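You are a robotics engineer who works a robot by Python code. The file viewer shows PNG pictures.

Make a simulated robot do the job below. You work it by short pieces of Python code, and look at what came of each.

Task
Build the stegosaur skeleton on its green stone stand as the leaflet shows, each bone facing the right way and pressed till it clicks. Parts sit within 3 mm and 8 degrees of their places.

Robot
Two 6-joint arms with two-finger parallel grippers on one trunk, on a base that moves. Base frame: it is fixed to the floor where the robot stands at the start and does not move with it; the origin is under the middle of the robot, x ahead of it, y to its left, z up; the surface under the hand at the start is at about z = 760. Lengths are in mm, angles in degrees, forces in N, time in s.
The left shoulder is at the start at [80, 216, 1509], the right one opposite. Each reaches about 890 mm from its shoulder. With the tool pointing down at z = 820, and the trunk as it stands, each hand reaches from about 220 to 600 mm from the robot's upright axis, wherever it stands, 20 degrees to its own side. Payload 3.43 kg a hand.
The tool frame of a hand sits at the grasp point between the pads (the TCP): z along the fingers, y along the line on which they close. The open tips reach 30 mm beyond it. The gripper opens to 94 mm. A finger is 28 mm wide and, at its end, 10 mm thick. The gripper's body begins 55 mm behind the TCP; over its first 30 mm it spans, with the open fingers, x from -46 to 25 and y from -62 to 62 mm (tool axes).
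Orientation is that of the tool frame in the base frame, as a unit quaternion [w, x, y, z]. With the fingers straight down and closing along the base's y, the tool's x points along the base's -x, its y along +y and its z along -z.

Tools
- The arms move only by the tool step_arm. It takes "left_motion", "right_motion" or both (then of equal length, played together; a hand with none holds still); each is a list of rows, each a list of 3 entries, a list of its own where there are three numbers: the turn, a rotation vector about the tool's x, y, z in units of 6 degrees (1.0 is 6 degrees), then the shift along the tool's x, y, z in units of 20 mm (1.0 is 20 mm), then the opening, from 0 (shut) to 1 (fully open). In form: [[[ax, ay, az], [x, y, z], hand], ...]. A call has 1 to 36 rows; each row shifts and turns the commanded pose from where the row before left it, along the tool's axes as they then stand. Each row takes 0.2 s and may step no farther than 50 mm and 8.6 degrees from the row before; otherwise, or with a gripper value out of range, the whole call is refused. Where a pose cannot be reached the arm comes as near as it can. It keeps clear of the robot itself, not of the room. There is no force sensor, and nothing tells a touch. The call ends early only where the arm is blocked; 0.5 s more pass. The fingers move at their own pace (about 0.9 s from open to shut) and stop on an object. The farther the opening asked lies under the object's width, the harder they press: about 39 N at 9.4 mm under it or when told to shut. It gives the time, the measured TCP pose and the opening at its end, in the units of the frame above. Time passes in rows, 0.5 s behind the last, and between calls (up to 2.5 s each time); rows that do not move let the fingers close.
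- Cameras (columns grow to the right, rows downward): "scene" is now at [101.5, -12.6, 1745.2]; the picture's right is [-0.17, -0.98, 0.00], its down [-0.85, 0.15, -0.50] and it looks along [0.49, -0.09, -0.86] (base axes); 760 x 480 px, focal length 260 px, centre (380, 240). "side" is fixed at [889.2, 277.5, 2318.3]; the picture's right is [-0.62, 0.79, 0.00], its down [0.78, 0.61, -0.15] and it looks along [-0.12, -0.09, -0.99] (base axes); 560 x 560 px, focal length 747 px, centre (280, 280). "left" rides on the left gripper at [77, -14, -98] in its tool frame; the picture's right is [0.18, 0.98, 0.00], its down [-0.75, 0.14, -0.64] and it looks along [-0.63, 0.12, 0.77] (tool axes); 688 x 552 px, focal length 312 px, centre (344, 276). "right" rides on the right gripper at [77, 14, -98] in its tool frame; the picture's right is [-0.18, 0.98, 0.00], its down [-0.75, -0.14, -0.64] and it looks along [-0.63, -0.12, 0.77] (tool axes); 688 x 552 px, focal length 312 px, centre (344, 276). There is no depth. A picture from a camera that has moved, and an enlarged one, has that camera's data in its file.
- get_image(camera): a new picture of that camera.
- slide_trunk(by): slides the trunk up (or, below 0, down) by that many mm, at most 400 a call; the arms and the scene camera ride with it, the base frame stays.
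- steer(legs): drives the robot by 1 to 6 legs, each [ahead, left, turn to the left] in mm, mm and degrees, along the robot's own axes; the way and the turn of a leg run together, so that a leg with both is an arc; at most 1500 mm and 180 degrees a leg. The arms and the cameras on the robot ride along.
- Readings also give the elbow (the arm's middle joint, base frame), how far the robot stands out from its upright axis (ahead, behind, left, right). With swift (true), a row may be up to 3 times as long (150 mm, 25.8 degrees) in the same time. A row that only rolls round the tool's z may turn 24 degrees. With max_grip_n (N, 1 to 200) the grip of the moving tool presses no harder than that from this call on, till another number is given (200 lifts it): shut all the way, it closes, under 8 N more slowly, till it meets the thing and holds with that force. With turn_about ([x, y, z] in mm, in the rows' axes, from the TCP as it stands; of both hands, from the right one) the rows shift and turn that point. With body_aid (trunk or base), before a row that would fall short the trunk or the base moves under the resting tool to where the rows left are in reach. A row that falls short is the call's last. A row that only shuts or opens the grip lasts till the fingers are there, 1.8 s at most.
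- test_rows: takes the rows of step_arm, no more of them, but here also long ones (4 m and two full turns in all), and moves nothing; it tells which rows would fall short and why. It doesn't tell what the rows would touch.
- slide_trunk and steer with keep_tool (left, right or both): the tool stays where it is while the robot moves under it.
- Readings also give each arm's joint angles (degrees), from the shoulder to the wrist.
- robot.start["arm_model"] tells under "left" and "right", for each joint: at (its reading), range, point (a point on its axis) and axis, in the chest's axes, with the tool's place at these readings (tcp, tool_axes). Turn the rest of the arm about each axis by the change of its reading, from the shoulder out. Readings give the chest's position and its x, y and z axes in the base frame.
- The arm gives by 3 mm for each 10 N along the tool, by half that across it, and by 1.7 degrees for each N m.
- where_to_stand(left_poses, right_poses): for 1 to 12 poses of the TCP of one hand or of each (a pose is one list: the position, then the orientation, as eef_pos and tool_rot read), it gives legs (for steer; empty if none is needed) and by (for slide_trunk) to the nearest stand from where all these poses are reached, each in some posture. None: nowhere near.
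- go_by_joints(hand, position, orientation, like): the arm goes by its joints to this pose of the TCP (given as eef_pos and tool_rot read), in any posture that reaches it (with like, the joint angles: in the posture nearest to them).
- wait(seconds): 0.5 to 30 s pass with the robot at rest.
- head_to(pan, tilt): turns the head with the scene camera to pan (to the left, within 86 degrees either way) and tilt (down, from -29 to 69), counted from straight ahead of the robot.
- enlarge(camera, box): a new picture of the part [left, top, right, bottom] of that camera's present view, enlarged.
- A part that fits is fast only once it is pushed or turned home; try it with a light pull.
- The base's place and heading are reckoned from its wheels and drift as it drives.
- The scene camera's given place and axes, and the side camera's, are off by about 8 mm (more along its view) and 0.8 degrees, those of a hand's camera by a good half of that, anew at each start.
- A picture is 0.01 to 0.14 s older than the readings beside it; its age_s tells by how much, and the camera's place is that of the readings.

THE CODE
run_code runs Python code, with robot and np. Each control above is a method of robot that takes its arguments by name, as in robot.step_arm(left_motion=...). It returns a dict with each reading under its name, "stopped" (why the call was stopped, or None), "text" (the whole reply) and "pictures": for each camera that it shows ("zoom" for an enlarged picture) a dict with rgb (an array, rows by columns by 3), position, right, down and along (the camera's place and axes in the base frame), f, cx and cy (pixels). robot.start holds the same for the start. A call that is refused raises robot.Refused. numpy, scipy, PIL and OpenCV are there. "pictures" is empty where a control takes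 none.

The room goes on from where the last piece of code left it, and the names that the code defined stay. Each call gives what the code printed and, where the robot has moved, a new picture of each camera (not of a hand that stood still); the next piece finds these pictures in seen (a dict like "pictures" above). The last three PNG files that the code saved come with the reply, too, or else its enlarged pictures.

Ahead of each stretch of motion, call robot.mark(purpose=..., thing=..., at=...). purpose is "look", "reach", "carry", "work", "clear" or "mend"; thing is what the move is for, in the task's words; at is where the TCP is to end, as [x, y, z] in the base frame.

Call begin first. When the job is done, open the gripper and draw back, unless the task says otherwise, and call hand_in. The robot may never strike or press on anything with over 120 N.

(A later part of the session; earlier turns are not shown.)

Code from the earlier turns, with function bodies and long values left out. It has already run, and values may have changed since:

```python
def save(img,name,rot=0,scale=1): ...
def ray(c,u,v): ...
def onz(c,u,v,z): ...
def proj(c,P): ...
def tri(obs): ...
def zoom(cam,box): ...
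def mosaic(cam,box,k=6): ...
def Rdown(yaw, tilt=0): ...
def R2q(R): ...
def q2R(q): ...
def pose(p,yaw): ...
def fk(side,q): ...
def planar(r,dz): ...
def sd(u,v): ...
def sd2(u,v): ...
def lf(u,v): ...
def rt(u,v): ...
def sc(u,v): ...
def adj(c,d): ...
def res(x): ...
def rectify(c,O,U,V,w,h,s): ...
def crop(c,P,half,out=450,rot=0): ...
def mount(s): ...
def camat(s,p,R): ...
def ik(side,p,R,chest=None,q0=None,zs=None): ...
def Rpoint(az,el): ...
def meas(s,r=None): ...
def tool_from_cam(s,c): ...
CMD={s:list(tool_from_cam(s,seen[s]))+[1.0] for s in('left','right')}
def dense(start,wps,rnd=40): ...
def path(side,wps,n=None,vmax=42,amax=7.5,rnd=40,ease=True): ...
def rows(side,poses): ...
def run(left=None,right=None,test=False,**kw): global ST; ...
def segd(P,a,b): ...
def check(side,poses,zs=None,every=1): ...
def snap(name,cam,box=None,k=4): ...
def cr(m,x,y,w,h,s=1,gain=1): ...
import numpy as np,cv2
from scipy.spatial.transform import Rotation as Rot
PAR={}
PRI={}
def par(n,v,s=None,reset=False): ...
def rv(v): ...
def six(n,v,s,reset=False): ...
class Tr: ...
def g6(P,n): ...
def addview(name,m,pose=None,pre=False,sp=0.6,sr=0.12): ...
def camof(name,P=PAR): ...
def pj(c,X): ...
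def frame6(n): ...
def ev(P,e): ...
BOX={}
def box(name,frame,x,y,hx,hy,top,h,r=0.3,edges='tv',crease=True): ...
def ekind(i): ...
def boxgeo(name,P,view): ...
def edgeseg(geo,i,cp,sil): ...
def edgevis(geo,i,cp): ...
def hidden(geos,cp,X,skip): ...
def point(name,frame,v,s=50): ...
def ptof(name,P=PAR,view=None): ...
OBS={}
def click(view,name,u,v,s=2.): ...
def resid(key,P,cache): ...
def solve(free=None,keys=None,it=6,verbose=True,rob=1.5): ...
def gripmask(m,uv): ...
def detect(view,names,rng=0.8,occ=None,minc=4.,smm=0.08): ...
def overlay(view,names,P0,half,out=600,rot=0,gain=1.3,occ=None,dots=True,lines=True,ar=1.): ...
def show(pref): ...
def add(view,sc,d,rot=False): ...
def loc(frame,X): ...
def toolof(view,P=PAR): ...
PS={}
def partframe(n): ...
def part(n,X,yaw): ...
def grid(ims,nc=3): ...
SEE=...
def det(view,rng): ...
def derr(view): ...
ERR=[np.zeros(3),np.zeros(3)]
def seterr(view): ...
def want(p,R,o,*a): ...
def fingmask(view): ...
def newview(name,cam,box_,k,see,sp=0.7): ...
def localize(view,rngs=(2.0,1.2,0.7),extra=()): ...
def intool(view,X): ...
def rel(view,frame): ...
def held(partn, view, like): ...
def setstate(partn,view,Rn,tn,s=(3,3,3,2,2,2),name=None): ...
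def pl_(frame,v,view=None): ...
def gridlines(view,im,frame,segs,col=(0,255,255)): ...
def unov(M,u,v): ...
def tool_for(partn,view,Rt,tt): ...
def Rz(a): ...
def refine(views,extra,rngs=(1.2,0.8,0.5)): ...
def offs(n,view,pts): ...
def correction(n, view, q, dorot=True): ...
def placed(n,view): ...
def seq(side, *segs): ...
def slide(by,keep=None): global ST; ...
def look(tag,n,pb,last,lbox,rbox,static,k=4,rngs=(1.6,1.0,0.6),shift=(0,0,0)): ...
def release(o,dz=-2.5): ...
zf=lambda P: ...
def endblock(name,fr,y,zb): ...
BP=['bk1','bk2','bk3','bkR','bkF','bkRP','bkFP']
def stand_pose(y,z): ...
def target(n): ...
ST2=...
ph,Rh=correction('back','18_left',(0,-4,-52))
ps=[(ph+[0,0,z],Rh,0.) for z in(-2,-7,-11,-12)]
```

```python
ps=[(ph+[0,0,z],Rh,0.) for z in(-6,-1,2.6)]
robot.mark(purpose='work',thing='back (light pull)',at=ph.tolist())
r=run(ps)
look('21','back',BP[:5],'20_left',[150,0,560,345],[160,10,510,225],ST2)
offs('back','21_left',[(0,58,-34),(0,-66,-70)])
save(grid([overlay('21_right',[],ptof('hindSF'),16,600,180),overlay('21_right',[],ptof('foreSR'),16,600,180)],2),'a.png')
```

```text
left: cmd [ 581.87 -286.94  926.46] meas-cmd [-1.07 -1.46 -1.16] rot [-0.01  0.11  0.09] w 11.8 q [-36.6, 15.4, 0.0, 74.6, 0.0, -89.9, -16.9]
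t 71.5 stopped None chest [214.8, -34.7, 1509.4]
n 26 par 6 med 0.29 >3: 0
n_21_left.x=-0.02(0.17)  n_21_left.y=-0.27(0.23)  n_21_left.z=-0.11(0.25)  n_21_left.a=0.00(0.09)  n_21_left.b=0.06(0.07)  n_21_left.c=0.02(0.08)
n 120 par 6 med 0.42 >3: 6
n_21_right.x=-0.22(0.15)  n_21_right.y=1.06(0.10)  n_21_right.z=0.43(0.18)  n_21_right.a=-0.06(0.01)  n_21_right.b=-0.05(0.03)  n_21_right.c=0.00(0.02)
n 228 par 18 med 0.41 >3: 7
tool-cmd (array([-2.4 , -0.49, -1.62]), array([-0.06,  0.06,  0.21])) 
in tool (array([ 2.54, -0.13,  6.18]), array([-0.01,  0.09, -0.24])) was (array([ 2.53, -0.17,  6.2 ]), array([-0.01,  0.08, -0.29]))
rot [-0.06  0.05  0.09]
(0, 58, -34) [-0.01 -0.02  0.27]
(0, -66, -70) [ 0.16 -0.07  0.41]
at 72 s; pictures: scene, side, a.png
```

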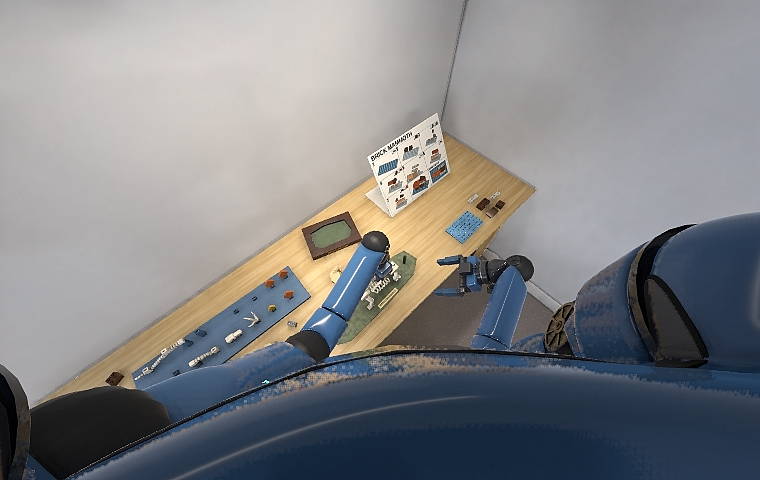

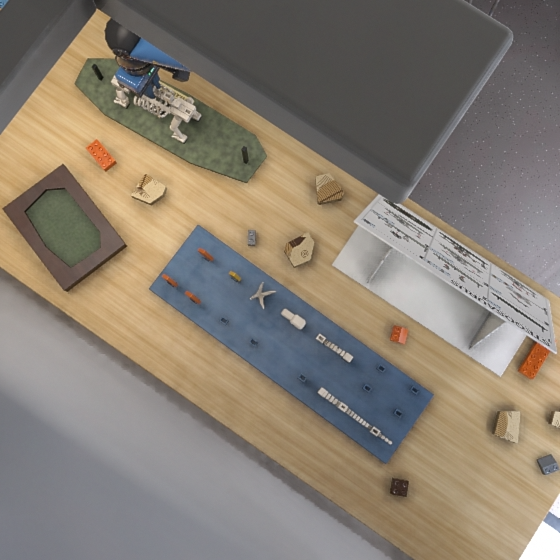

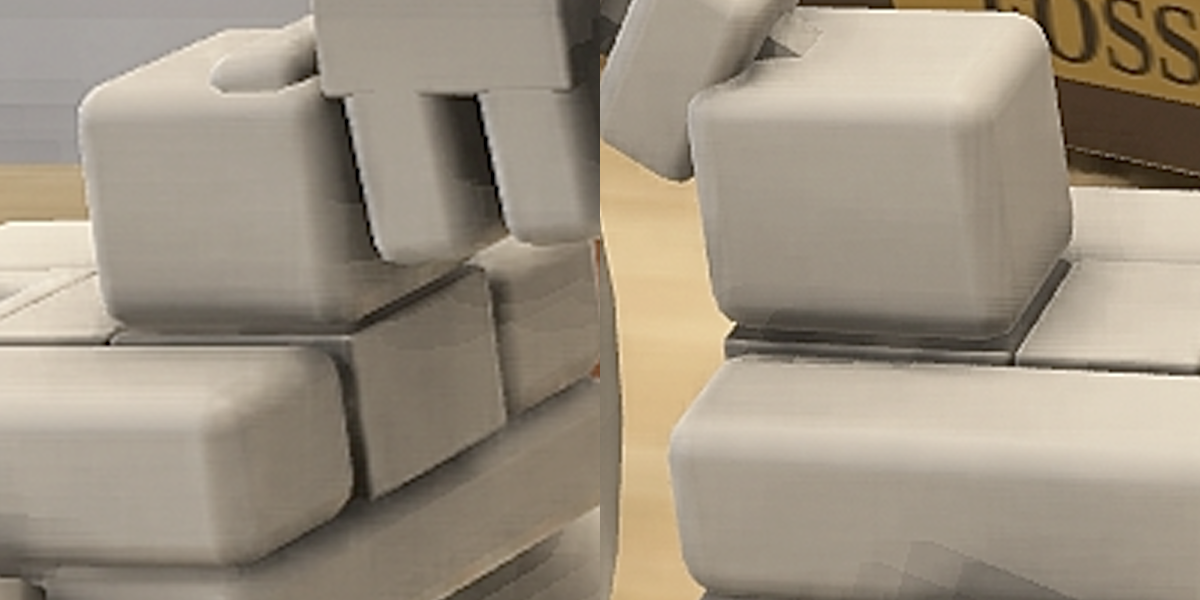

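```python
placed('back','20_left')
LF=np.array([[420+146*b-22*a,200+8*b+419*a,764+261*b] for a in np.linspace(0,1,85) for b in np.linspace(0,1,40)])
a=release(0.3,-2.4)
p,R,o=a[0]
TRAYERR=(np.array([-3.8,1.5,0.0]),np.array([-0.15,0.12,0.25]));STERR=(np.array([-2.4,-0.6,0.7]),np.array([-0.05,0.05,0.2]))
ERR[:]=TRAYERR
G=pl_('neck',[0,60,34]);Rg=Rdown(90+PAR['neck@t.c'])
b=seq('left',a,('path',[(p+[0,0,48],R,0.32,22),want(G+[0,-10,125],Rg,0.34,75),want(G,Rg,0.34)]))
print(len(b));print(check('left',b,every=2));print(check('left',b[-1:]))
```

```text
22
[[ 581.87 -286.94  924.06  -36.41   15.66   73.53  -89.15  -17.3     0.    224.85]
 [ 583.22 -281.87  966.2   -35.97   14.54   82.69  -97.17  -17.75    0.    219.7 ]
 [ 604.13 -203.34  970.76  -28.09    5.27   95.63 -100.85  -26.42    0.    182.23]
 [ 625.4  -123.46  969.52  -17.54   -2.36  104.14 -101.72  -37.71    0.    167.28]
 [ 646.67  -43.58  968.29   -4.14   -7.65  109.28 -101.57  -51.86    0.    145.85]
 [ 667.95   36.3   967.05   11.46   -9.79  111.07 -101.2   -68.2     0.    119.7 ]
 [ 689.22  116.18  965.81   27.28   -8.32  109.48 -101.04  -84.75    0.     73.63]
 [ 710.49  196.06  964.57   41.18   -3.58  104.52 -100.8   -99.39    0.     64.87]
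 [ 731.75  275.93  963.01   52.24    3.65   96.16  -99.65 -111.34    0.     56.84]
 [ 747.81  339.49  921.39   59.19   10.98   79.46  -90.27 -118.71    0.     44.76]
 [ 748.51  347.7   851.78   60.07   14.86   61.26  -75.95 -119.59    0.     28.84]]
[[ 748.51  348.86  837.36   60.2    16.17   56.57  -72.57 -119.71    0.     26.97]]
at 72 s; pictures: none, as the robot has not moved
```

```python
robot.mark(purpose='clear',thing='back (middle spine)',at=a[0][0].tolist())
r=run(b[:1])
robot.mark(purpose='reach',thing='neck',at=G.tolist())
r=run(b[1:])
NP=['nkS','nkE','nkEP']
newview('22_left','left',[120,0,660,345],4,['nkS','nkE','nkEH','hoFN','hoFF','tl1','tlE','tlEH','bkRH','trayB'])
for n in('hoFN','hoFF'): BOX[n]['edges']='tvb'
localize('22_left')
print(derr('22_left'),rel('22_left','neck'))
save(overlay('22_left',SEE['22_left'],pl_('neck',[30,80,0]),100,1100,ar=0.8),'a.png')
```

```text
left: cmd [ 581.87 -286.94  924.06] meas-cmd [-0.77 -1.76  1.34] rot [-0.01  0.11  0.17] w 27.4 q [-36.5, 15.5, 0.0, 74.3, 0.0, -89.7, -17.0]
t 72.2 stopped None chest [214.5, -34.3, 1509.9]
left: cmd [748.51 348.86 837.36] meas-cmd [-0.91  1.54 -0.26] rot [-0.06 -0.12  0.14] w 30.8 q [60.6, 15.8, 0.0, 57.2, 0.1, -72.8, -120.0]
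t 76.9 stopped None chest [215.0, -34.5, 1508.4]
n 90 par 6 med 0.37 >3: 4
n_22_left.x=-0.49(0.11)  n_22_left.y=-0.58(0.09)  n_22_left.z=1.51(0.07)  n_22_left.a=0.00(0.03)  n_22_left.b=-0.02(0.04)  n_22_left.c=0.00(0.02)
(array([-3.16,  1.39, -1.66]), array([-0.11, -0.03,  0.14])) (array([-59.87,  -0.69,  32.33]), array([-0.01,  0.29,  0.11]))
at 77 s; pictures: scene, left, side, a.png
```

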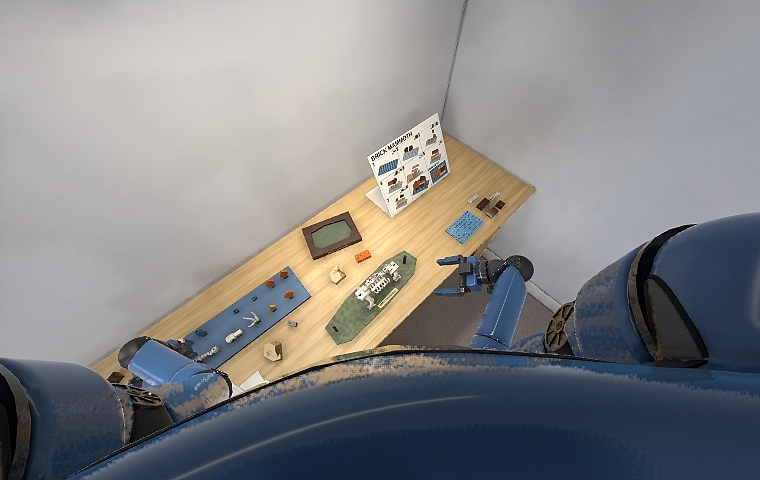

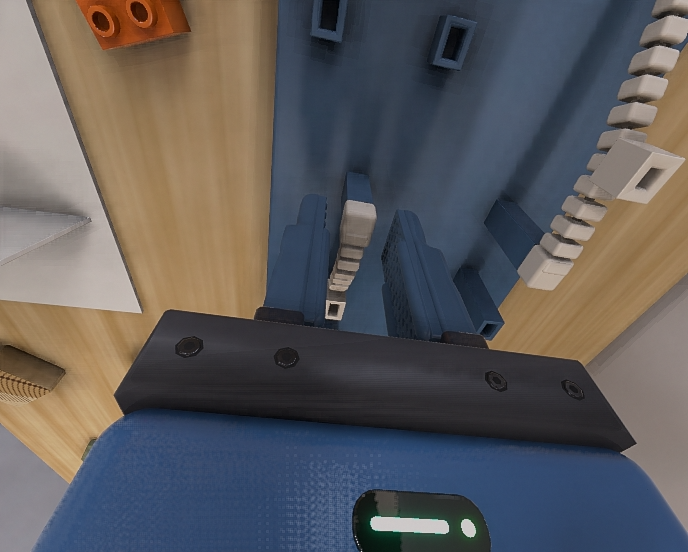

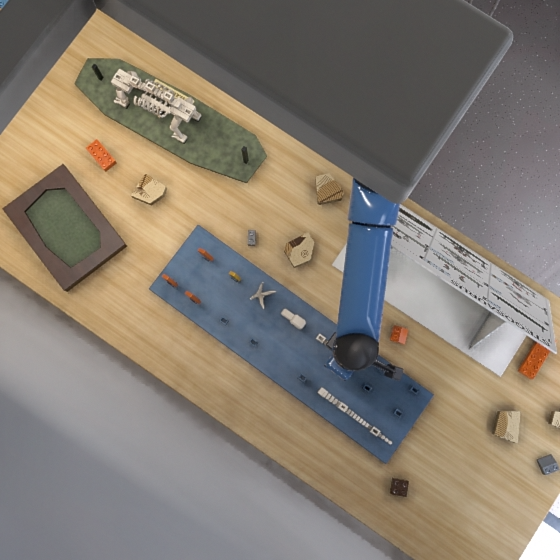

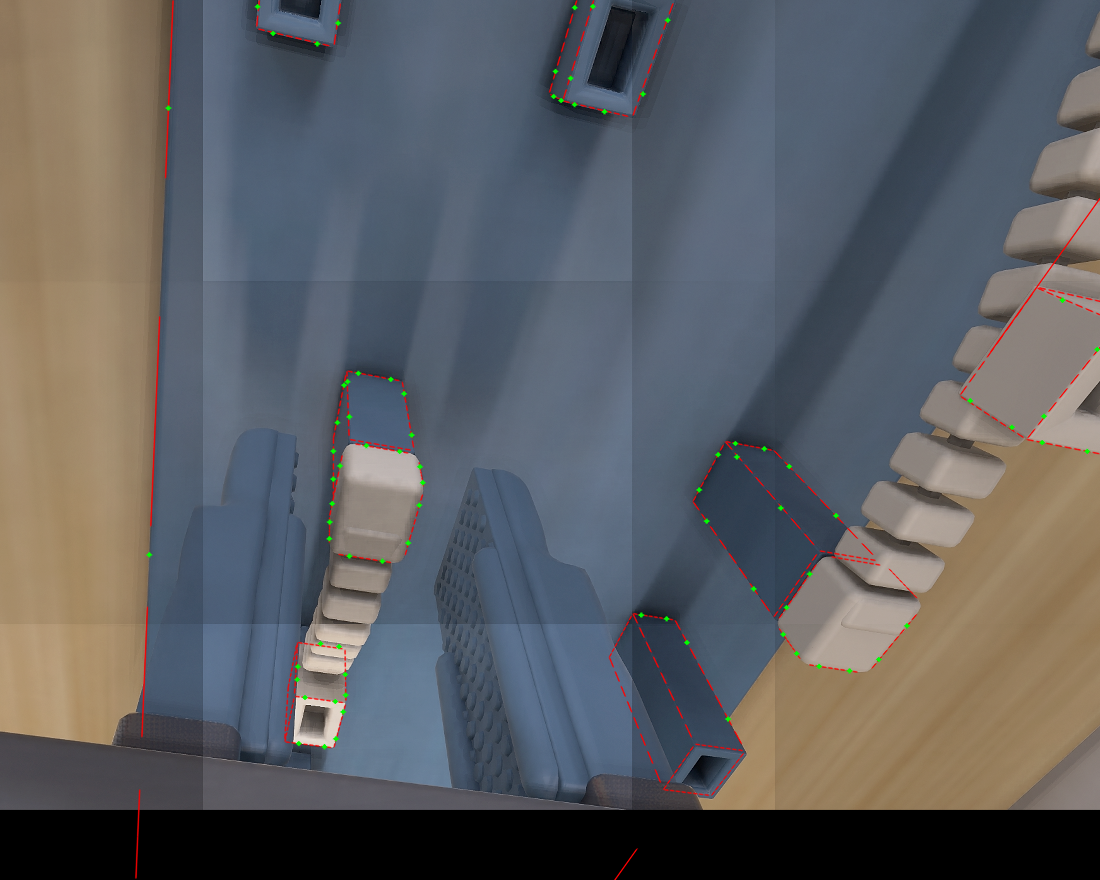

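```python
def grasp_fix(n,view,q,want_t):
    # shift (tool axes) that puts part point q at want_t in the tool
    Rv,pv=toolof(view);return intool(view,pl_(n,q,view))-np.array(want_t,float)
p,R,o=CMD['left'];Rv,pv=toolof('22_left');d=grasp_fix('neck','22_left',(0,60,4),(0,0,30.3));print(d)
p1=p+Rv@d
Rt,tt=target('neck');pT,RT=tool_for('neck','22_left',Rt,tt);pT=pT+RT@d;print(pT)
ERR[:]=STERR
b=seq('left',[(p1,R,0.27),(p1,R,0.)],[(p1+[0,0,z],R,0.) for z in(1,5,12)],('path',[(p1+[0,0,112],R,0,60),want([655,-290,955],RT,0,70),want(pT+[0,0,12.5+42],RT,0)]))
print(len(b));print(check('left',b[4:],every=2));print(check('left',[(b[-1][0]-[0,0,65],b[-1][1],0)],zs=1466))
robot.mark(purpose='reach',thing='neck',at=p1.tolist())
r=run(b[:2])
if 11<r['left_gripper_width']<16:
    robot.mark(purpose='carry',thing='neck',at=(pT+[0,0,12.5]).tolist())
    r=run(b[2:]);r=slide(-42)
    ST3=ST2+['bk1','bk2','bk3','bkF','bkR']
    look('23','neck',NP,'22_left',[150,0,560,345],[160,40,510,235],ST3,shift=-d)
    offs('neck','23_left',[(0,66,-5),(0,0,-20)])
    save(overlay('23_left',SEE['23_left'],pl_('neck',[0,85,15],'23_left'),55,900,ar=1.1),'a.png')
    save(overlay('23_right',SEE['23_right'],pl_('stand',[0,-105,95]),70,1200,180,ar=0.7),'b.png')
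```

```text
[ 0.13 -0.78 -1.96]
[ 592.98 -381.93  887.46]
27
[[ 747.73  348.95  851.32   60.27   14.77   61.51  -76.1  -119.79    0.     27.79]
 [ 747.73  348.95  894.87   60.27   12.48   72.83  -85.13 -119.8     0.     37.56]
 [ 741.14  302.4   950.85   55.13    6.74   90.41  -96.98 -114.54    0.     50.25]
 [ 729.52  220.3   951.92   44.24    0.12   98.43  -98.36 -102.69    0.     63.63]
 [ 717.9   138.17  952.3    31.09   -3.92  102.86  -98.74  -88.85    0.     87.04]
 [ 706.28   56.04  952.69   16.62   -4.87  103.9   -98.85  -73.7     0.    109.13]
 [ 694.66  -26.09  953.07    2.54   -2.55  101.55  -98.84  -58.92    0.    131.18]
 [ 683.04 -108.22  953.45   -9.71    2.65   95.8   -98.33  -45.97    0.    158.3 ]
 [ 671.42 -190.35  953.84  -19.61   10.2    86.5   -96.6   -35.37    0.    180.74]
 [ 655.99 -271.73  953.14  -27.66   19.42   73.44  -92.79  -26.46    0.    223.79]
 [ 619.56 -345.48  946.35  -35.6    28.38   58.16  -86.51  -18.48    0.    281.49]
 [ 595.38 -381.33  941.26  -39.59   33.99   47.67  -81.66  -14.46    0.    319.48]]
[[ 595.38 -381.33  876.26  -39.59   36.11   39.64  -75.74  -14.43    0.    306.71]]
left: cmd [747.73 348.95 839.32] meas-cmd [-2.73  1.95 -0.82] rot [-0.06 -0.12  0.14] w 12.7 q [60.7, 15.4, 0.0, 58.1, 0.1, -73.3, -120.1]
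t 77.7 stopped None chest [214.8, -34.8, 1508.4]
left: cmd [ 595.38 -381.33  941.26] meas-cmd [-0.98 -3.17  0.34] rot [ 0.14  0.11 -0.18] w 12.7 q [-39.8, 34.4, 0.0, 47.3, -0.3, -81.9, -14.2]
t 83.2 stopped None chest [215.0, -35.0, 1508.4]
left meas-cmd [-1.48 -1.87  1.54] [ 0.23  0.04 -0.18]
right meas-cmd [ 0.17 -1.78 -1.52] [0.1  0.02 0.  ]
t 84.3 None [215.6, -34.4, 1468.6] [-798.0, 42.0]
n 42 par 6 med 0.62 >3: 2
n_23_left.x=0.73(0.17)  n_23_left.y=-1.16(0.11)  n_23_left.z=0.36(0.19)  n_23_left.a=0.21(0.04)  n_23_left.b=-0.11(0.08)  n_23_left.c=0.05(0.08)
n 164 par 6 med 0.48 >3: 7
n_23_right.x=-0.34(0.11)  n_23_right.y=-0.59(0.08)  n_23_right.z=0.56(0.16)  n_23_right.a=-0.10(0.01)  n_23_right.b=0.07(0.03)  n_23_right.c=-0.05(0.02)
n 230 par 18 med 0.45 >3: 5
tool-cmd (array([-2.78, -2.9 ,  1.04]), array([ 0.31,  0.01, -0.04])) 
in tool (array([-59.51,   0.1 ,  33.84]), array([-0.18, -1.34, -0.15])) was (array([-59.87,  -0.69,  32.33]), array([-0.01,  0.29,  0.11]))
rot [ 0.17 -1.72 -0.51]
(0, 66, -5) [-0.18 -1.51 13.13]
(0, 0, -20) [-0.31 -1.46 12.93]
at 84 s; pictures: scene, right, left, side, a.png, b.png
```

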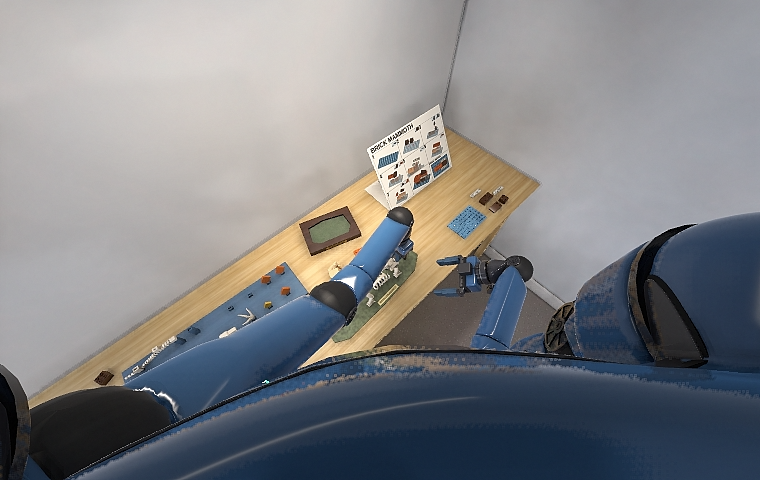

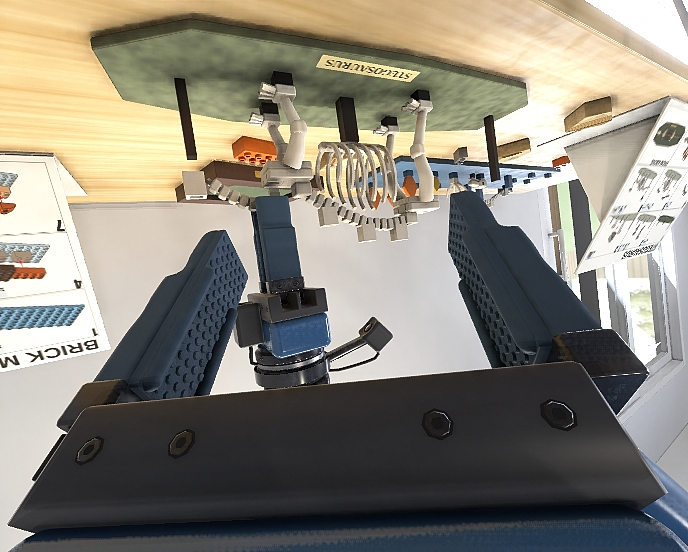

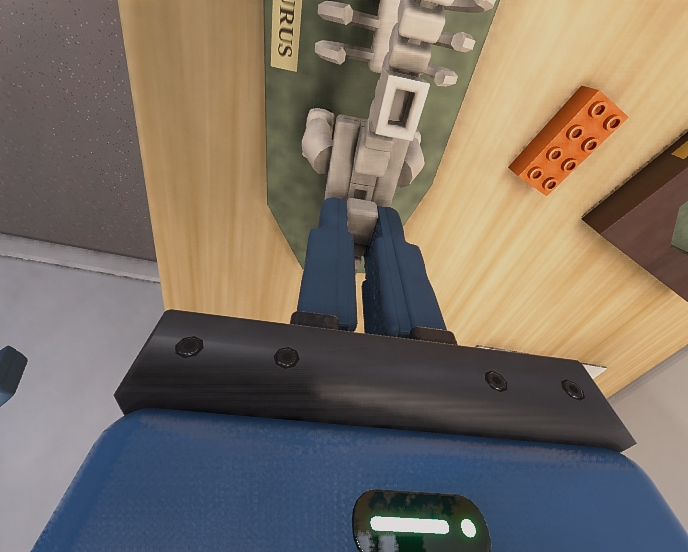

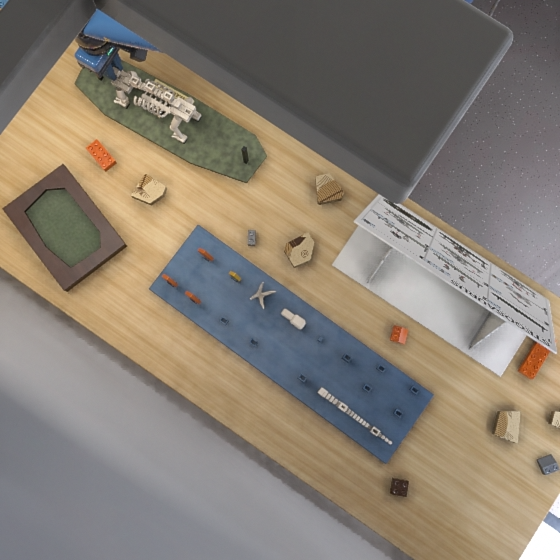

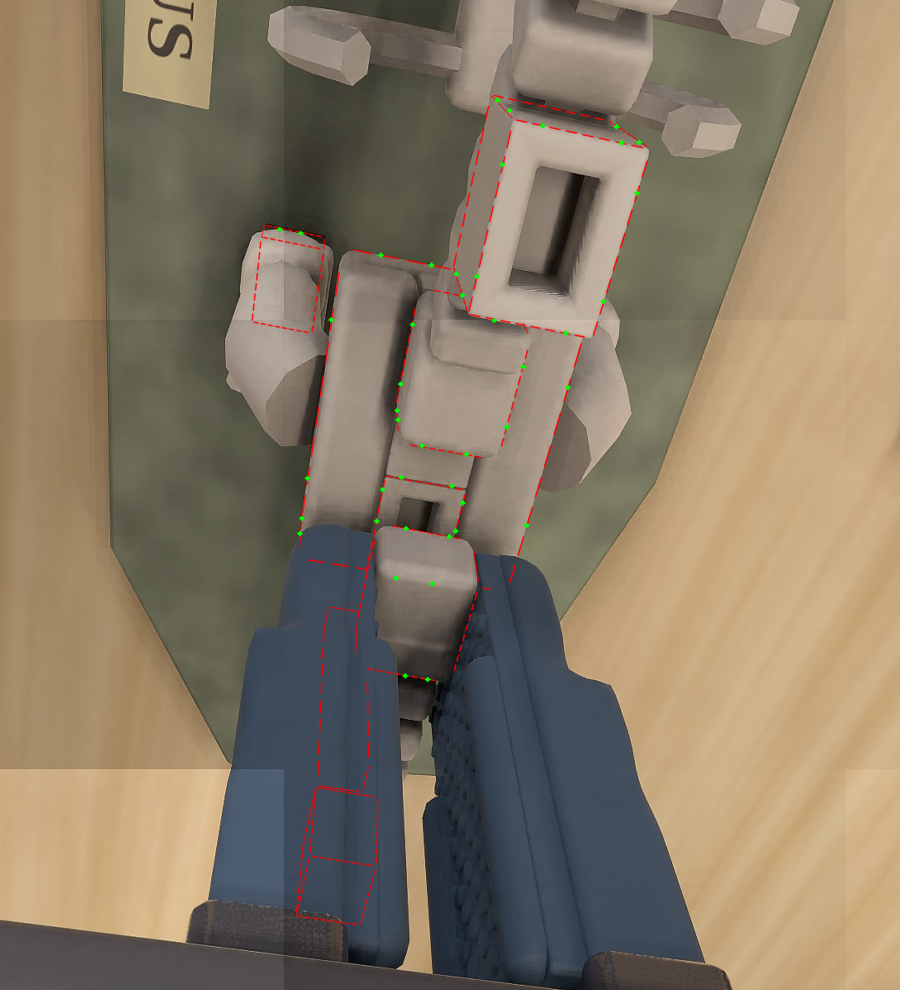

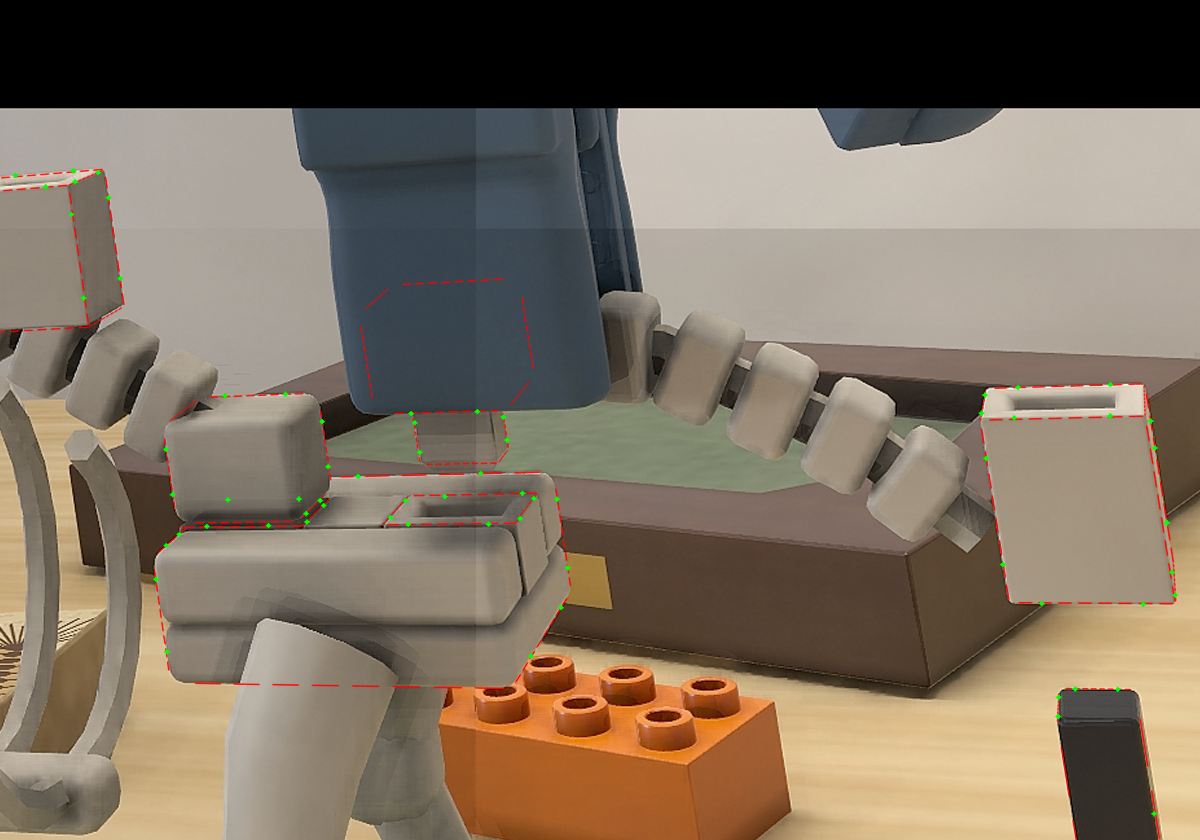

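```python
def flatprior(n,view,sb=0.2,sc_=0.4):
    nm=PS[n][view];R,p=toolof(view);Rn=R@Rdown(90).T
    yaw=np.degrees(np.arctan2(Rn[1,0]-Rn[0,1],Rn[0,0]+Rn[1,1]));ab=np.degrees(Rot.from_matrix(rv(np.array([0,0,-yaw]))@Rn).as_rotvec())
    PRI[nm+'.b']=(ab[1],sb);PRI[nm+'.c']=(yaw-0.15,sc_)
flatprior('neck','23_left');refine(['23_left','23_right'],['neck@23_left'],(0.6,0.5))
offs('neck','23_left',[(0,66,-5),(0,0,-20)]);print(rel('23_left','neck'),intool('23_left',pl_('neck',(0,66,-5),'23_left')))
ph,Rh=correction('neck','23_left',(0,66,-5));print(ph,CMD['left'][0])
```

```text
n 234 par 18 med 0.43 >3: 3
rot [ 0.06 -0.49 -0.52]
(0, 66, -5) [-0.25 -1.51 13.02]
(0, 0, -20) [-0.72 -1.49 12.94]
(array([-59.49,   0.09,  33.61]), array([-0.32, -0.12, -0.16])) [ 6.48  0.29 38.98]
[ 595.79 -379.7   886.26] [ 595.38 -381.33  899.26]
at 84 s; pictures: none, as the robot has not moved
```

```python
ps=[(ph+[0,0,z],Rh,0.) for z in(10.5,7.5,4.5,1.5,-1.5,-4.5,-7.5,-8.5,-8.5,-4,0,2.6)]
robot.mark(purpose='work',thing='neck (press home, light pull)',at=ph.tolist())
r=run(ps)
def look(tag,n,pb,last,lbox,rbox,static,k=4,rngs=(1.6,1.0,0.6),shift=(0,0,0),flat=True):
    l,rr=tag+'_left',tag+'_right'
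    newview(l,'left',lbox,k,pb+static);newview(rr,'right',rbox,6,pb+static)
    for v in(l,rr):
        s=SEE[v];SEE[v]=[b for b in s if b not in pb];localize(v);SEE[v]=s
    held(n,l,last);PS[n][rr]=nm=f'{n}@{l}'
    for a,b in zip('xyz',toolof(l)[0]@np.array(shift,float)): PAR[nm+'.'+a]+=b;PRI[nm+'.'+a]=(PAR[nm+'.'+a],1.5)
    if flat: flatprior(n,l)
    refine([l,rr],[nm],rngs)
    print('tool-cmd',derr(l),'\nin tool',rel(l,n),'was',rel(last,n))
look('24','neck',NP[:2],'23_left',[150,0,560,345],[160,40,510,235],ST3)
offs('neck','24_left',[(0,66,-5),(0,0,-20)])
save(overlay('24_right',[],pl_('stand',[0,-105,85]),70,1200,180,ar=0.6),'b.png')
```

```text
left: cmd [ 595.79 -379.7   888.86] meas-cmd [-1.99 -2.2  -1.46] rot [-0.08  0.1  -0.12] w 12.7 q [-39.5, 34.8, 0.0, 44.0, 0.1, -78.8, -14.1]
t 87.0 stopped None chest [215.7, -35.3, 1466.8]
n 30 par 6 med 0.3 >3: 0
n_24_left.x=-0.34(0.15)  n_24_left.y=-0.36(0.10)  n_24_left.z=-0.08(0.18)  n_24_left.a=-0.03(0.04)  n_24_left.b=-0.05(0.08)  n_24_left.c=0.00(0.09)
n 162 par 6 med 0.49 >3: 12
n_24_right.x=0.00(0.11)  n_24_right.y=0.91(0.08)  n_24_right.z=0.05(0.16)  n_24_right.a=-0.04(0.01)  n_24_right.b=0.06(0.03)  n_24_right.c=0.08(0.02)
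n 216 par 18 med 0.44 >3: 12
tool-cmd (array([-2.5 , -2.64, -1.06]), array([-0.07,  0.03,  0.07])) 
in tool (array([-59.65,  -1.64,  33.92]), array([-0.21, -0.09,  0.27])) was (array([-59.49,   0.09,  33.61]), array([-0.32, -0.12, -0.16]))
rot [-0.28  0.09  0.55]
(0, 66, -5) [-2.   -0.18  0.47]
(0, 0, -20) [-1.39 -0.26  0.8 ]
at 87 s; pictures: scene, left, side, b.png
```

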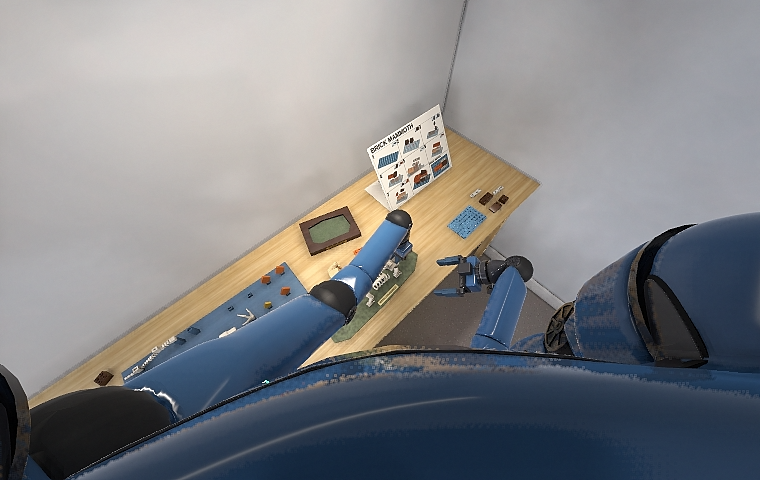

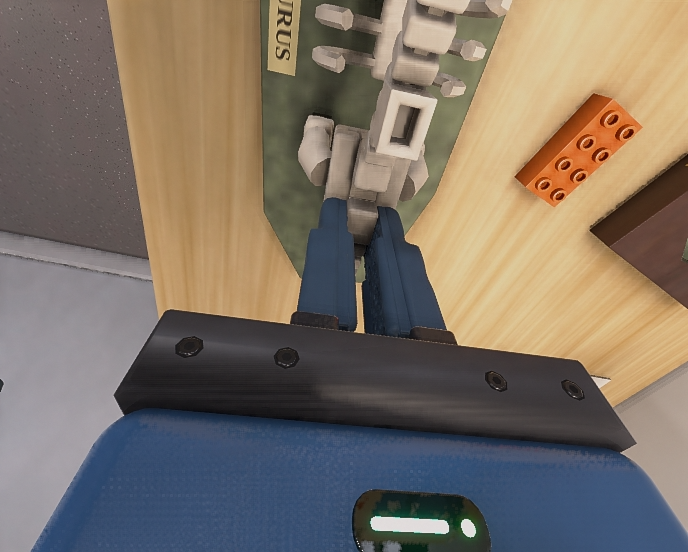

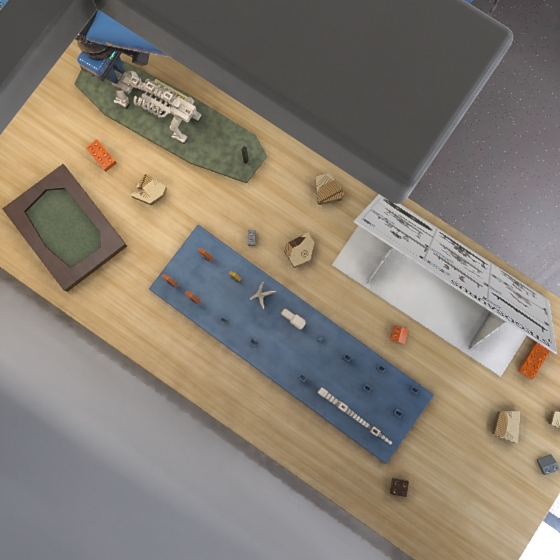

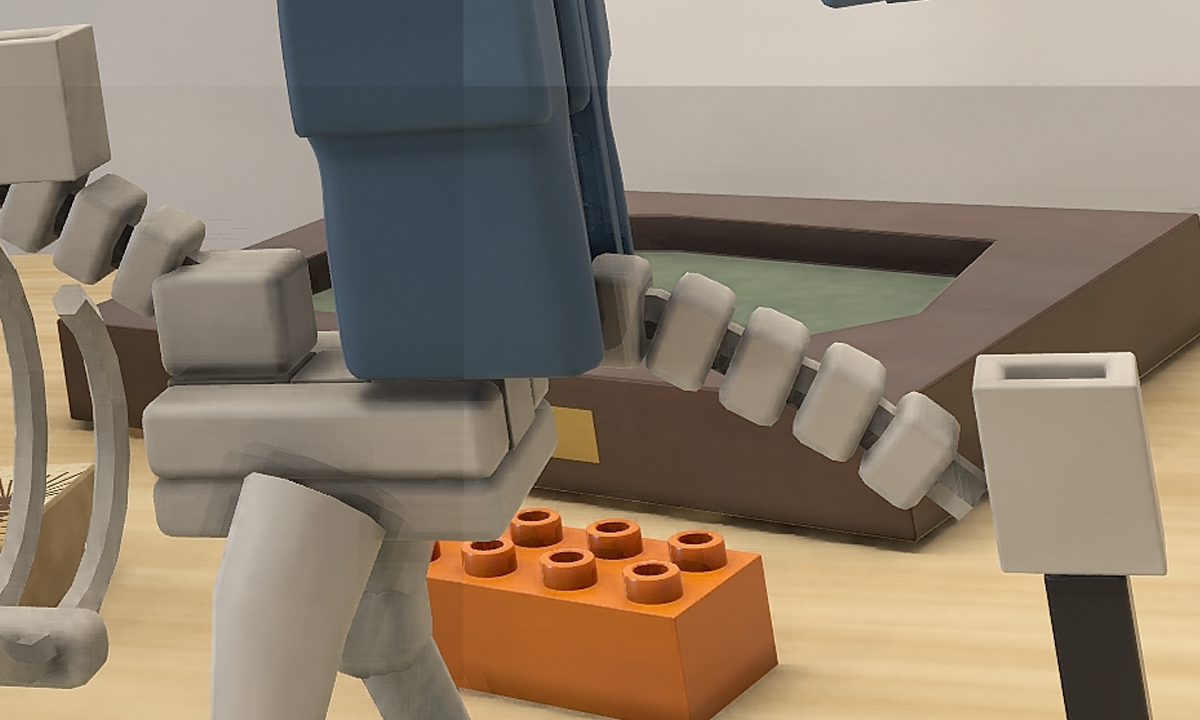

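```python
def flatprior(n,view,sb=0.2,sc_=0.4):
    nm=PS[n][view];R,p=toolof(view);Rn=R@Rdown(90).T
    yaw=np.degrees(np.arctan2(Rn[1,0]-Rn[0,1],Rn[0,0]+Rn[1,1]));ab=np.degrees(Rot.from_matrix(rv(np.array([0,0,-yaw]))@Rn).as_rotvec())
    PRI[nm+'.b']=(ab[1],sb);PRI[nm+'.c']=(yaw-0.15,sc_)
    t=g6(PAR,nm)[:3];yt=(R.T@(t-p))[1];PRI[nm+'.x']=(t[0]-(yt+0.1)/R[0,1],0.2)
flatprior('neck','24_left');solve(free=lambda n:n.startswith('neck@24'),keys=[k for k in OBS if k[0] in('24_left','24_right')])
refine(['24_left','24_right'],['neck@24_left'],(0.6,0.5));offs('neck','24_left',[(0,66,-5),(0,0,-20)])
placed('neck','24_left')
a=release(0.3,-2.3)
p,R,o=a[0]
ERR[:]=(np.array([-3.8,0.5,-0.8]),np.array([-0.15,0.05,0.2]))
G=pl_('tail',[0,-42,12]);Rg=Rdown(90+PAR['tail@t.c'])
b=seq('left',a,('path',[(p+[0,0,72],R,0.32,32),want([700,-200,965],Rg,0.34,100),want(G+[0,-10,100],Rg,0.34,60),want(G,Rg,0.34)]))
ck=check('left',b);print(len(b));print(ck[::2]);print(ck[-1])
```

```text
n 216 par 6 med 0.45 >3: 11
n 212 par 18 med 0.4 >3: 1
rot [-0.41  0.14  0.19]
(0, 66, -5) [ 0.01 -0.06 -0.21]
(0, 0, -20) [ 0.2  -0.16  0.27]
25
[[ 595.79 -379.7   886.56  -39.31   34.49   44.42  -78.93  -14.29    0.    299.3 ]
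 [ 595.86 -379.58  930.4   -39.3    31.99   56.82  -88.83  -14.28    0.    287.29]
 [ 630.33 -322.4   960.87  -33.18   24.57   74.48  -99.09  -22.29    0.    237.75]
 [ 672.28 -250.26  963.5   -24.39   18.25   84.56 -102.87  -33.11    0.    192.49]
 [ 705.72 -173.82  964.24  -14.68   12.84   92.37 -105.25  -44.48    0.    157.73]
 [ 728.93  -93.67  962.79   -3.99    8.09   98.39 -106.49  -55.57    0.    135.19]
 [ 748.04  -12.41  960.5     7.89    5.18  101.62 -106.77  -67.45    0.    111.34]
 [ 767.16   68.85  958.22   20.37    5.    101.41 -106.36  -79.93    0.     81.69]
 [ 786.27  150.11  955.93   32.33    7.6    97.77 -105.28  -91.88    0.     54.33]
 [ 805.39  231.37  953.64   42.9    12.72   90.62 -103.23 -102.44    0.     40.34]
 [ 824.47  312.57  950.4    51.73   20.1    79.46  -99.43 -111.26    0.     50.37]
 [ 834.72  361.69  893.75   56.31   26.65   59.05  -85.57 -115.83    0.     62.15]
 [ 834.72  366.05  850.13   56.74   30.15   45.05  -75.08 -116.24    0.     66.74]]
[ 834.72  366.05  850.13   56.74   30.15   45.05  -75.08 -116.24    0.     66.74]
at 87 s; pictures: none, as the robot has not moved
```

```python
robot.mark(purpose='clear',thing='neck',at=a[0][0].tolist())
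r=run(b[:1])
robot.mark(purpose='reach',thing='tail',at=G.tolist())
r=run(b[1:])
TP=['tl1','tl2','tlE','tlEP']
newview('25_left','left',[60,0,520,345],4,['tl1','tlE','tlEH','hoFN','hoFF','bkRH','nkEH','trayB'])
localize('25_left')
print(derr('25_left'),rel('25_left','tail'))
save(overlay('25_left',SEE['25_left'],pl_('tail',[-20,-20,-10]),80,1000,ar=0.9),'a.png')
```

```text
left: cmd [ 595.79 -379.7   886.56] meas-cmd [-2.19 -4.3   1.44] rot [-0.08  0.1  -0.12] w 27.7 q [-39.6, 35.2, 0.0, 43.3, 0.2, -78.4, -14.0]
t 87.9 stopped None chest [213.9, -35.3, 1468.4]
left: cmd [834.72 366.05 850.13] meas-cmd [-3.82 -3.15  0.17] rot [-0.07 -0.03 -0.03] w 32.0 q [56.7, 29.3, 0.0, 46.1, -0.1, -75.4, -116.2]
t 93.2 stopped None chest [213.7, -34.8, 1468.4]
n 72 par 6 med 0.57 >3: 3
n_25_left.x=0.46(0.10)  n_25_left.y=-0.39(0.10)  n_25_left.z=-0.80(0.08)  n_25_left.a=-0.05(0.03)  n_25_left.b=0.06(0.03)  n_25_left.c=0.12(0.02)
(array([-4.4 , -2.57, -0.97]), array([-0.13,  0.08,  0.  ])) (array([45.04,  0.61, 11.83]), array([-0.01, -0.05,  0.2 ]))
at 93 s; pictures: scene, left, side, a.png
```

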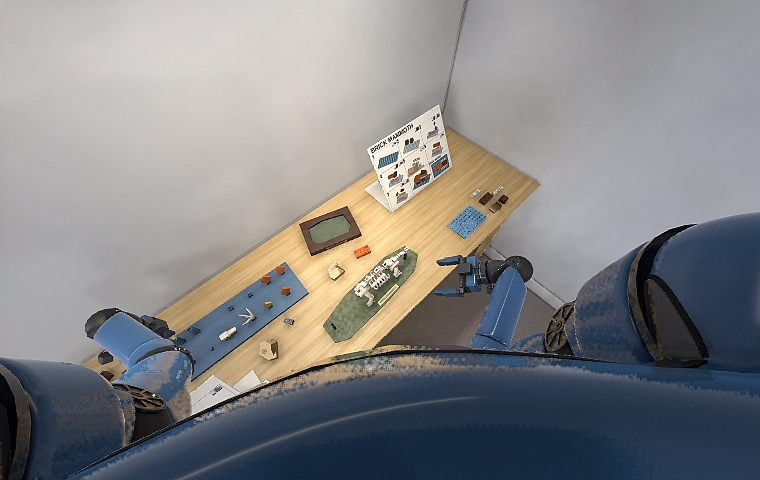

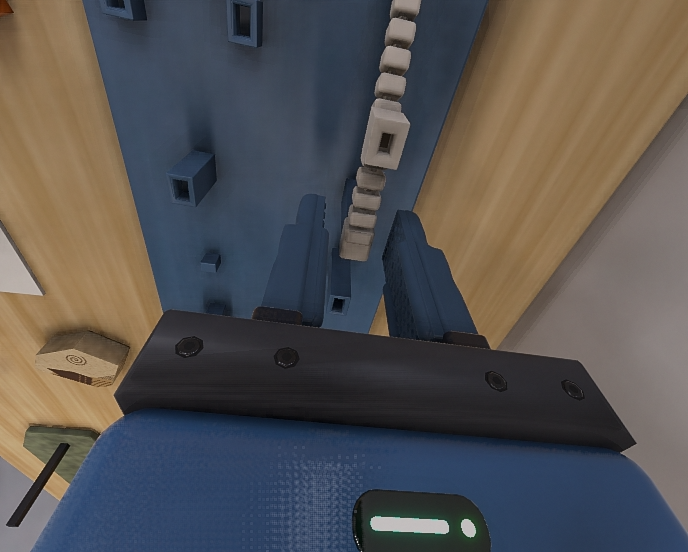

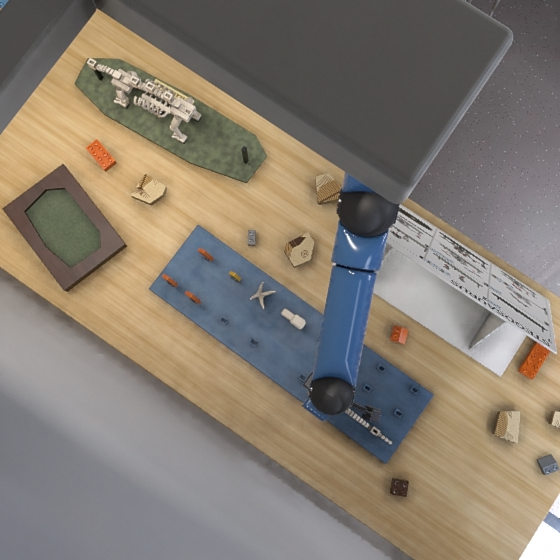

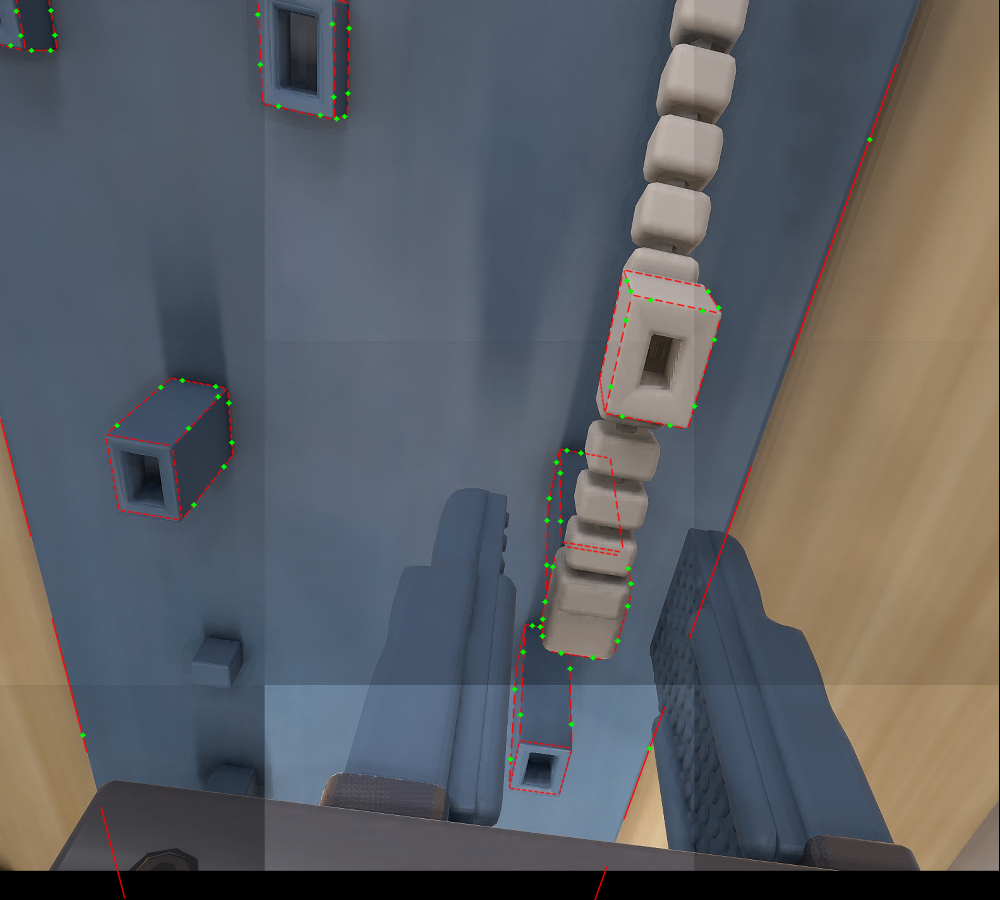

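```python
p,R,o=CMD['left'];Rv,pv=toolof('25_left');d=grasp_fix('tail','25_left',(0,-42,-18),(0,0,30.3));print(d)
p1=p+Rv@d
Rt,tt=target('tail');pT,RT=tool_for('tail','25_left',Rt,tt);pT=pT+RT@d;print(pT)
ERR[:]=(np.array([-3.2,-2.6,0.3]),np.array([-0.05,0.05,0.1]))
b=seq('left',[(p1,R,0.27),(p1,R,0.)],[(p1+[0,0,z],R,0.) for z in(1,5,12)],('path',[(p1+[0,0,100],R,0,55),want([740,100,958],Rz(2)@R,0,120),want(pT+[0,0,45],RT,0,24),want(pT+[0,0,12.5],RT,0)]))
ck=check('left',b[4:]);print(len(b));print(ck[::2]);print(ck[:,-1].min(),ck[:,6].min())
```

```text
[ 3.04  0.77 -0.47]
[ 565.81 -196.13  923.62]
25
[[ 835.34  369.12  862.6    56.88   30.01   47.34  -77.24 -116.37    0.     69.28]
 [ 835.34  369.12  904.37   56.87   27.48   59.3   -86.67 -116.39    0.     68.11]
 [ 818.6   320.68  951.82   52.77   20.01   79.52  -99.42 -111.99    0.     51.06]
 [ 792.61  245.52  953.89   45.06   11.6    91.83 -103.33 -103.74    0.     35.88]
 [ 765.72  170.68  955.93   35.53    4.96  100.7  -105.57  -93.72    0.     47.03]
 [ 734.31   97.64  958.11   24.28   -0.29  107.21 -106.85  -82.      0.     74.58]
 [ 698.14   26.84  960.44   11.4    -3.87  111.48 -107.61  -68.22    0.    103.74]
 [ 658.19  -41.91  962.88   -2.68   -5.25  113.34 -108.14  -53.28    0.    130.26]
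 [ 617.88 -110.45  965.34  -16.72   -3.63  112.12 -108.57  -38.39    0.    151.27]
 [ 577.56 -178.98  967.37  -29.25    0.75  107.72 -108.55  -24.86    0.    159.31]
 [ 569.01 -193.53  935.82  -31.64    1.21  101.48 -102.76  -22.47    0.    161.42]]
35.881482212548974 -108.67763693028729
at 93 s; pictures: none, as the robot has not moved
```

```python
robot.mark(purpose='reach',thing='tail',at=p1.tolist())
r=run(b[:2])
if 11<r['left_gripper_width']<16:
    robot.mark(purpose='carry',thing='tail',at=(pT+[0,0,12.5]).tolist())
    r=run(b[2:])
    ST4=ST3+['nkS','nkE']
    look('26','tail',TP,'25_left',[150,0,560,345],[250,60,530,245],ST4,shift=-d)
    offs('tail','26_left',[(0,-48,-27),(0,82,-54)])
    save(overlay('26_left',SEE['26_left'],pl_('tail',[0,-20,-10],'26_left'),55,900,ar=1.1),'a.png')
    save(overlay('26_right',SEE['26_right'],pl_('stand',[0,130,120]),75,1200,180,ar=0.7),'b.png')
```

```text
left: cmd [835.34 369.12 850.6 ] meas-cmd [-3.34 -2.62 -0.4 ] rot [-0.15 -0.11 -0.03] w 12.7 q [57.0, 29.9, 0.0, 45.2, 0.0, -75.1, -116.5]
t 93.9 stopped None chest [213.9, -34.9, 1468.4]
left: cmd [ 569.01 -193.53  935.82] meas-cmd [-0.21 -3.67  1.58] rot [-0.08  0.17 -0.03] w 12.7 q [-32.1, 1.6, 0.0, 101.3, 0.0, -102.9, -21.9]
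t 99.0 stopped None chest [215.1, -33.9, 1468.2]
n 14 par 6 med 0.36 >3: 0
n_26_left.x=0.05(0.24)  n_26_left.y=-0.43(0.28)  n_26_left.z=0.11(0.26)  n_26_left.a=0.03(0.05)  n_26_left.b=-0.01(0.06)  n_26_left.c=0.15(0.10)
n 180 par 6 med 0.55 >3: 14
n_26_right.x=-0.68(0.12)  n_26_right.y=0.08(0.08)  n_26_right.z=0.98(0.16)  n_26_right.a=-0.05(0.01)  n_26_right.b=0.07(0.03)  n_26_right.c=-0.08(0.02)
n 234 par 18 med 0.47 >3: 12
tool-cmd (array([-1.44, -3.42,  0.78]), array([-0.17,  0.15,  0.07])) 
in tool (array([42.07, -0.03, 12.65]), array([0.1 , 0.22, 0.23])) was (array([45.04,  0.61, 11.83]), array([-0.01, -0.05,  0.2 ]))
rot [-0.    0.38  0.01]
(0, -48, -27) [ 1.57 -1.02 12.56]
(0, 82, -54) [ 1.37 -1.02 12.56]
at 99 s; pictures: scene, left, side, a.png, b.png
```

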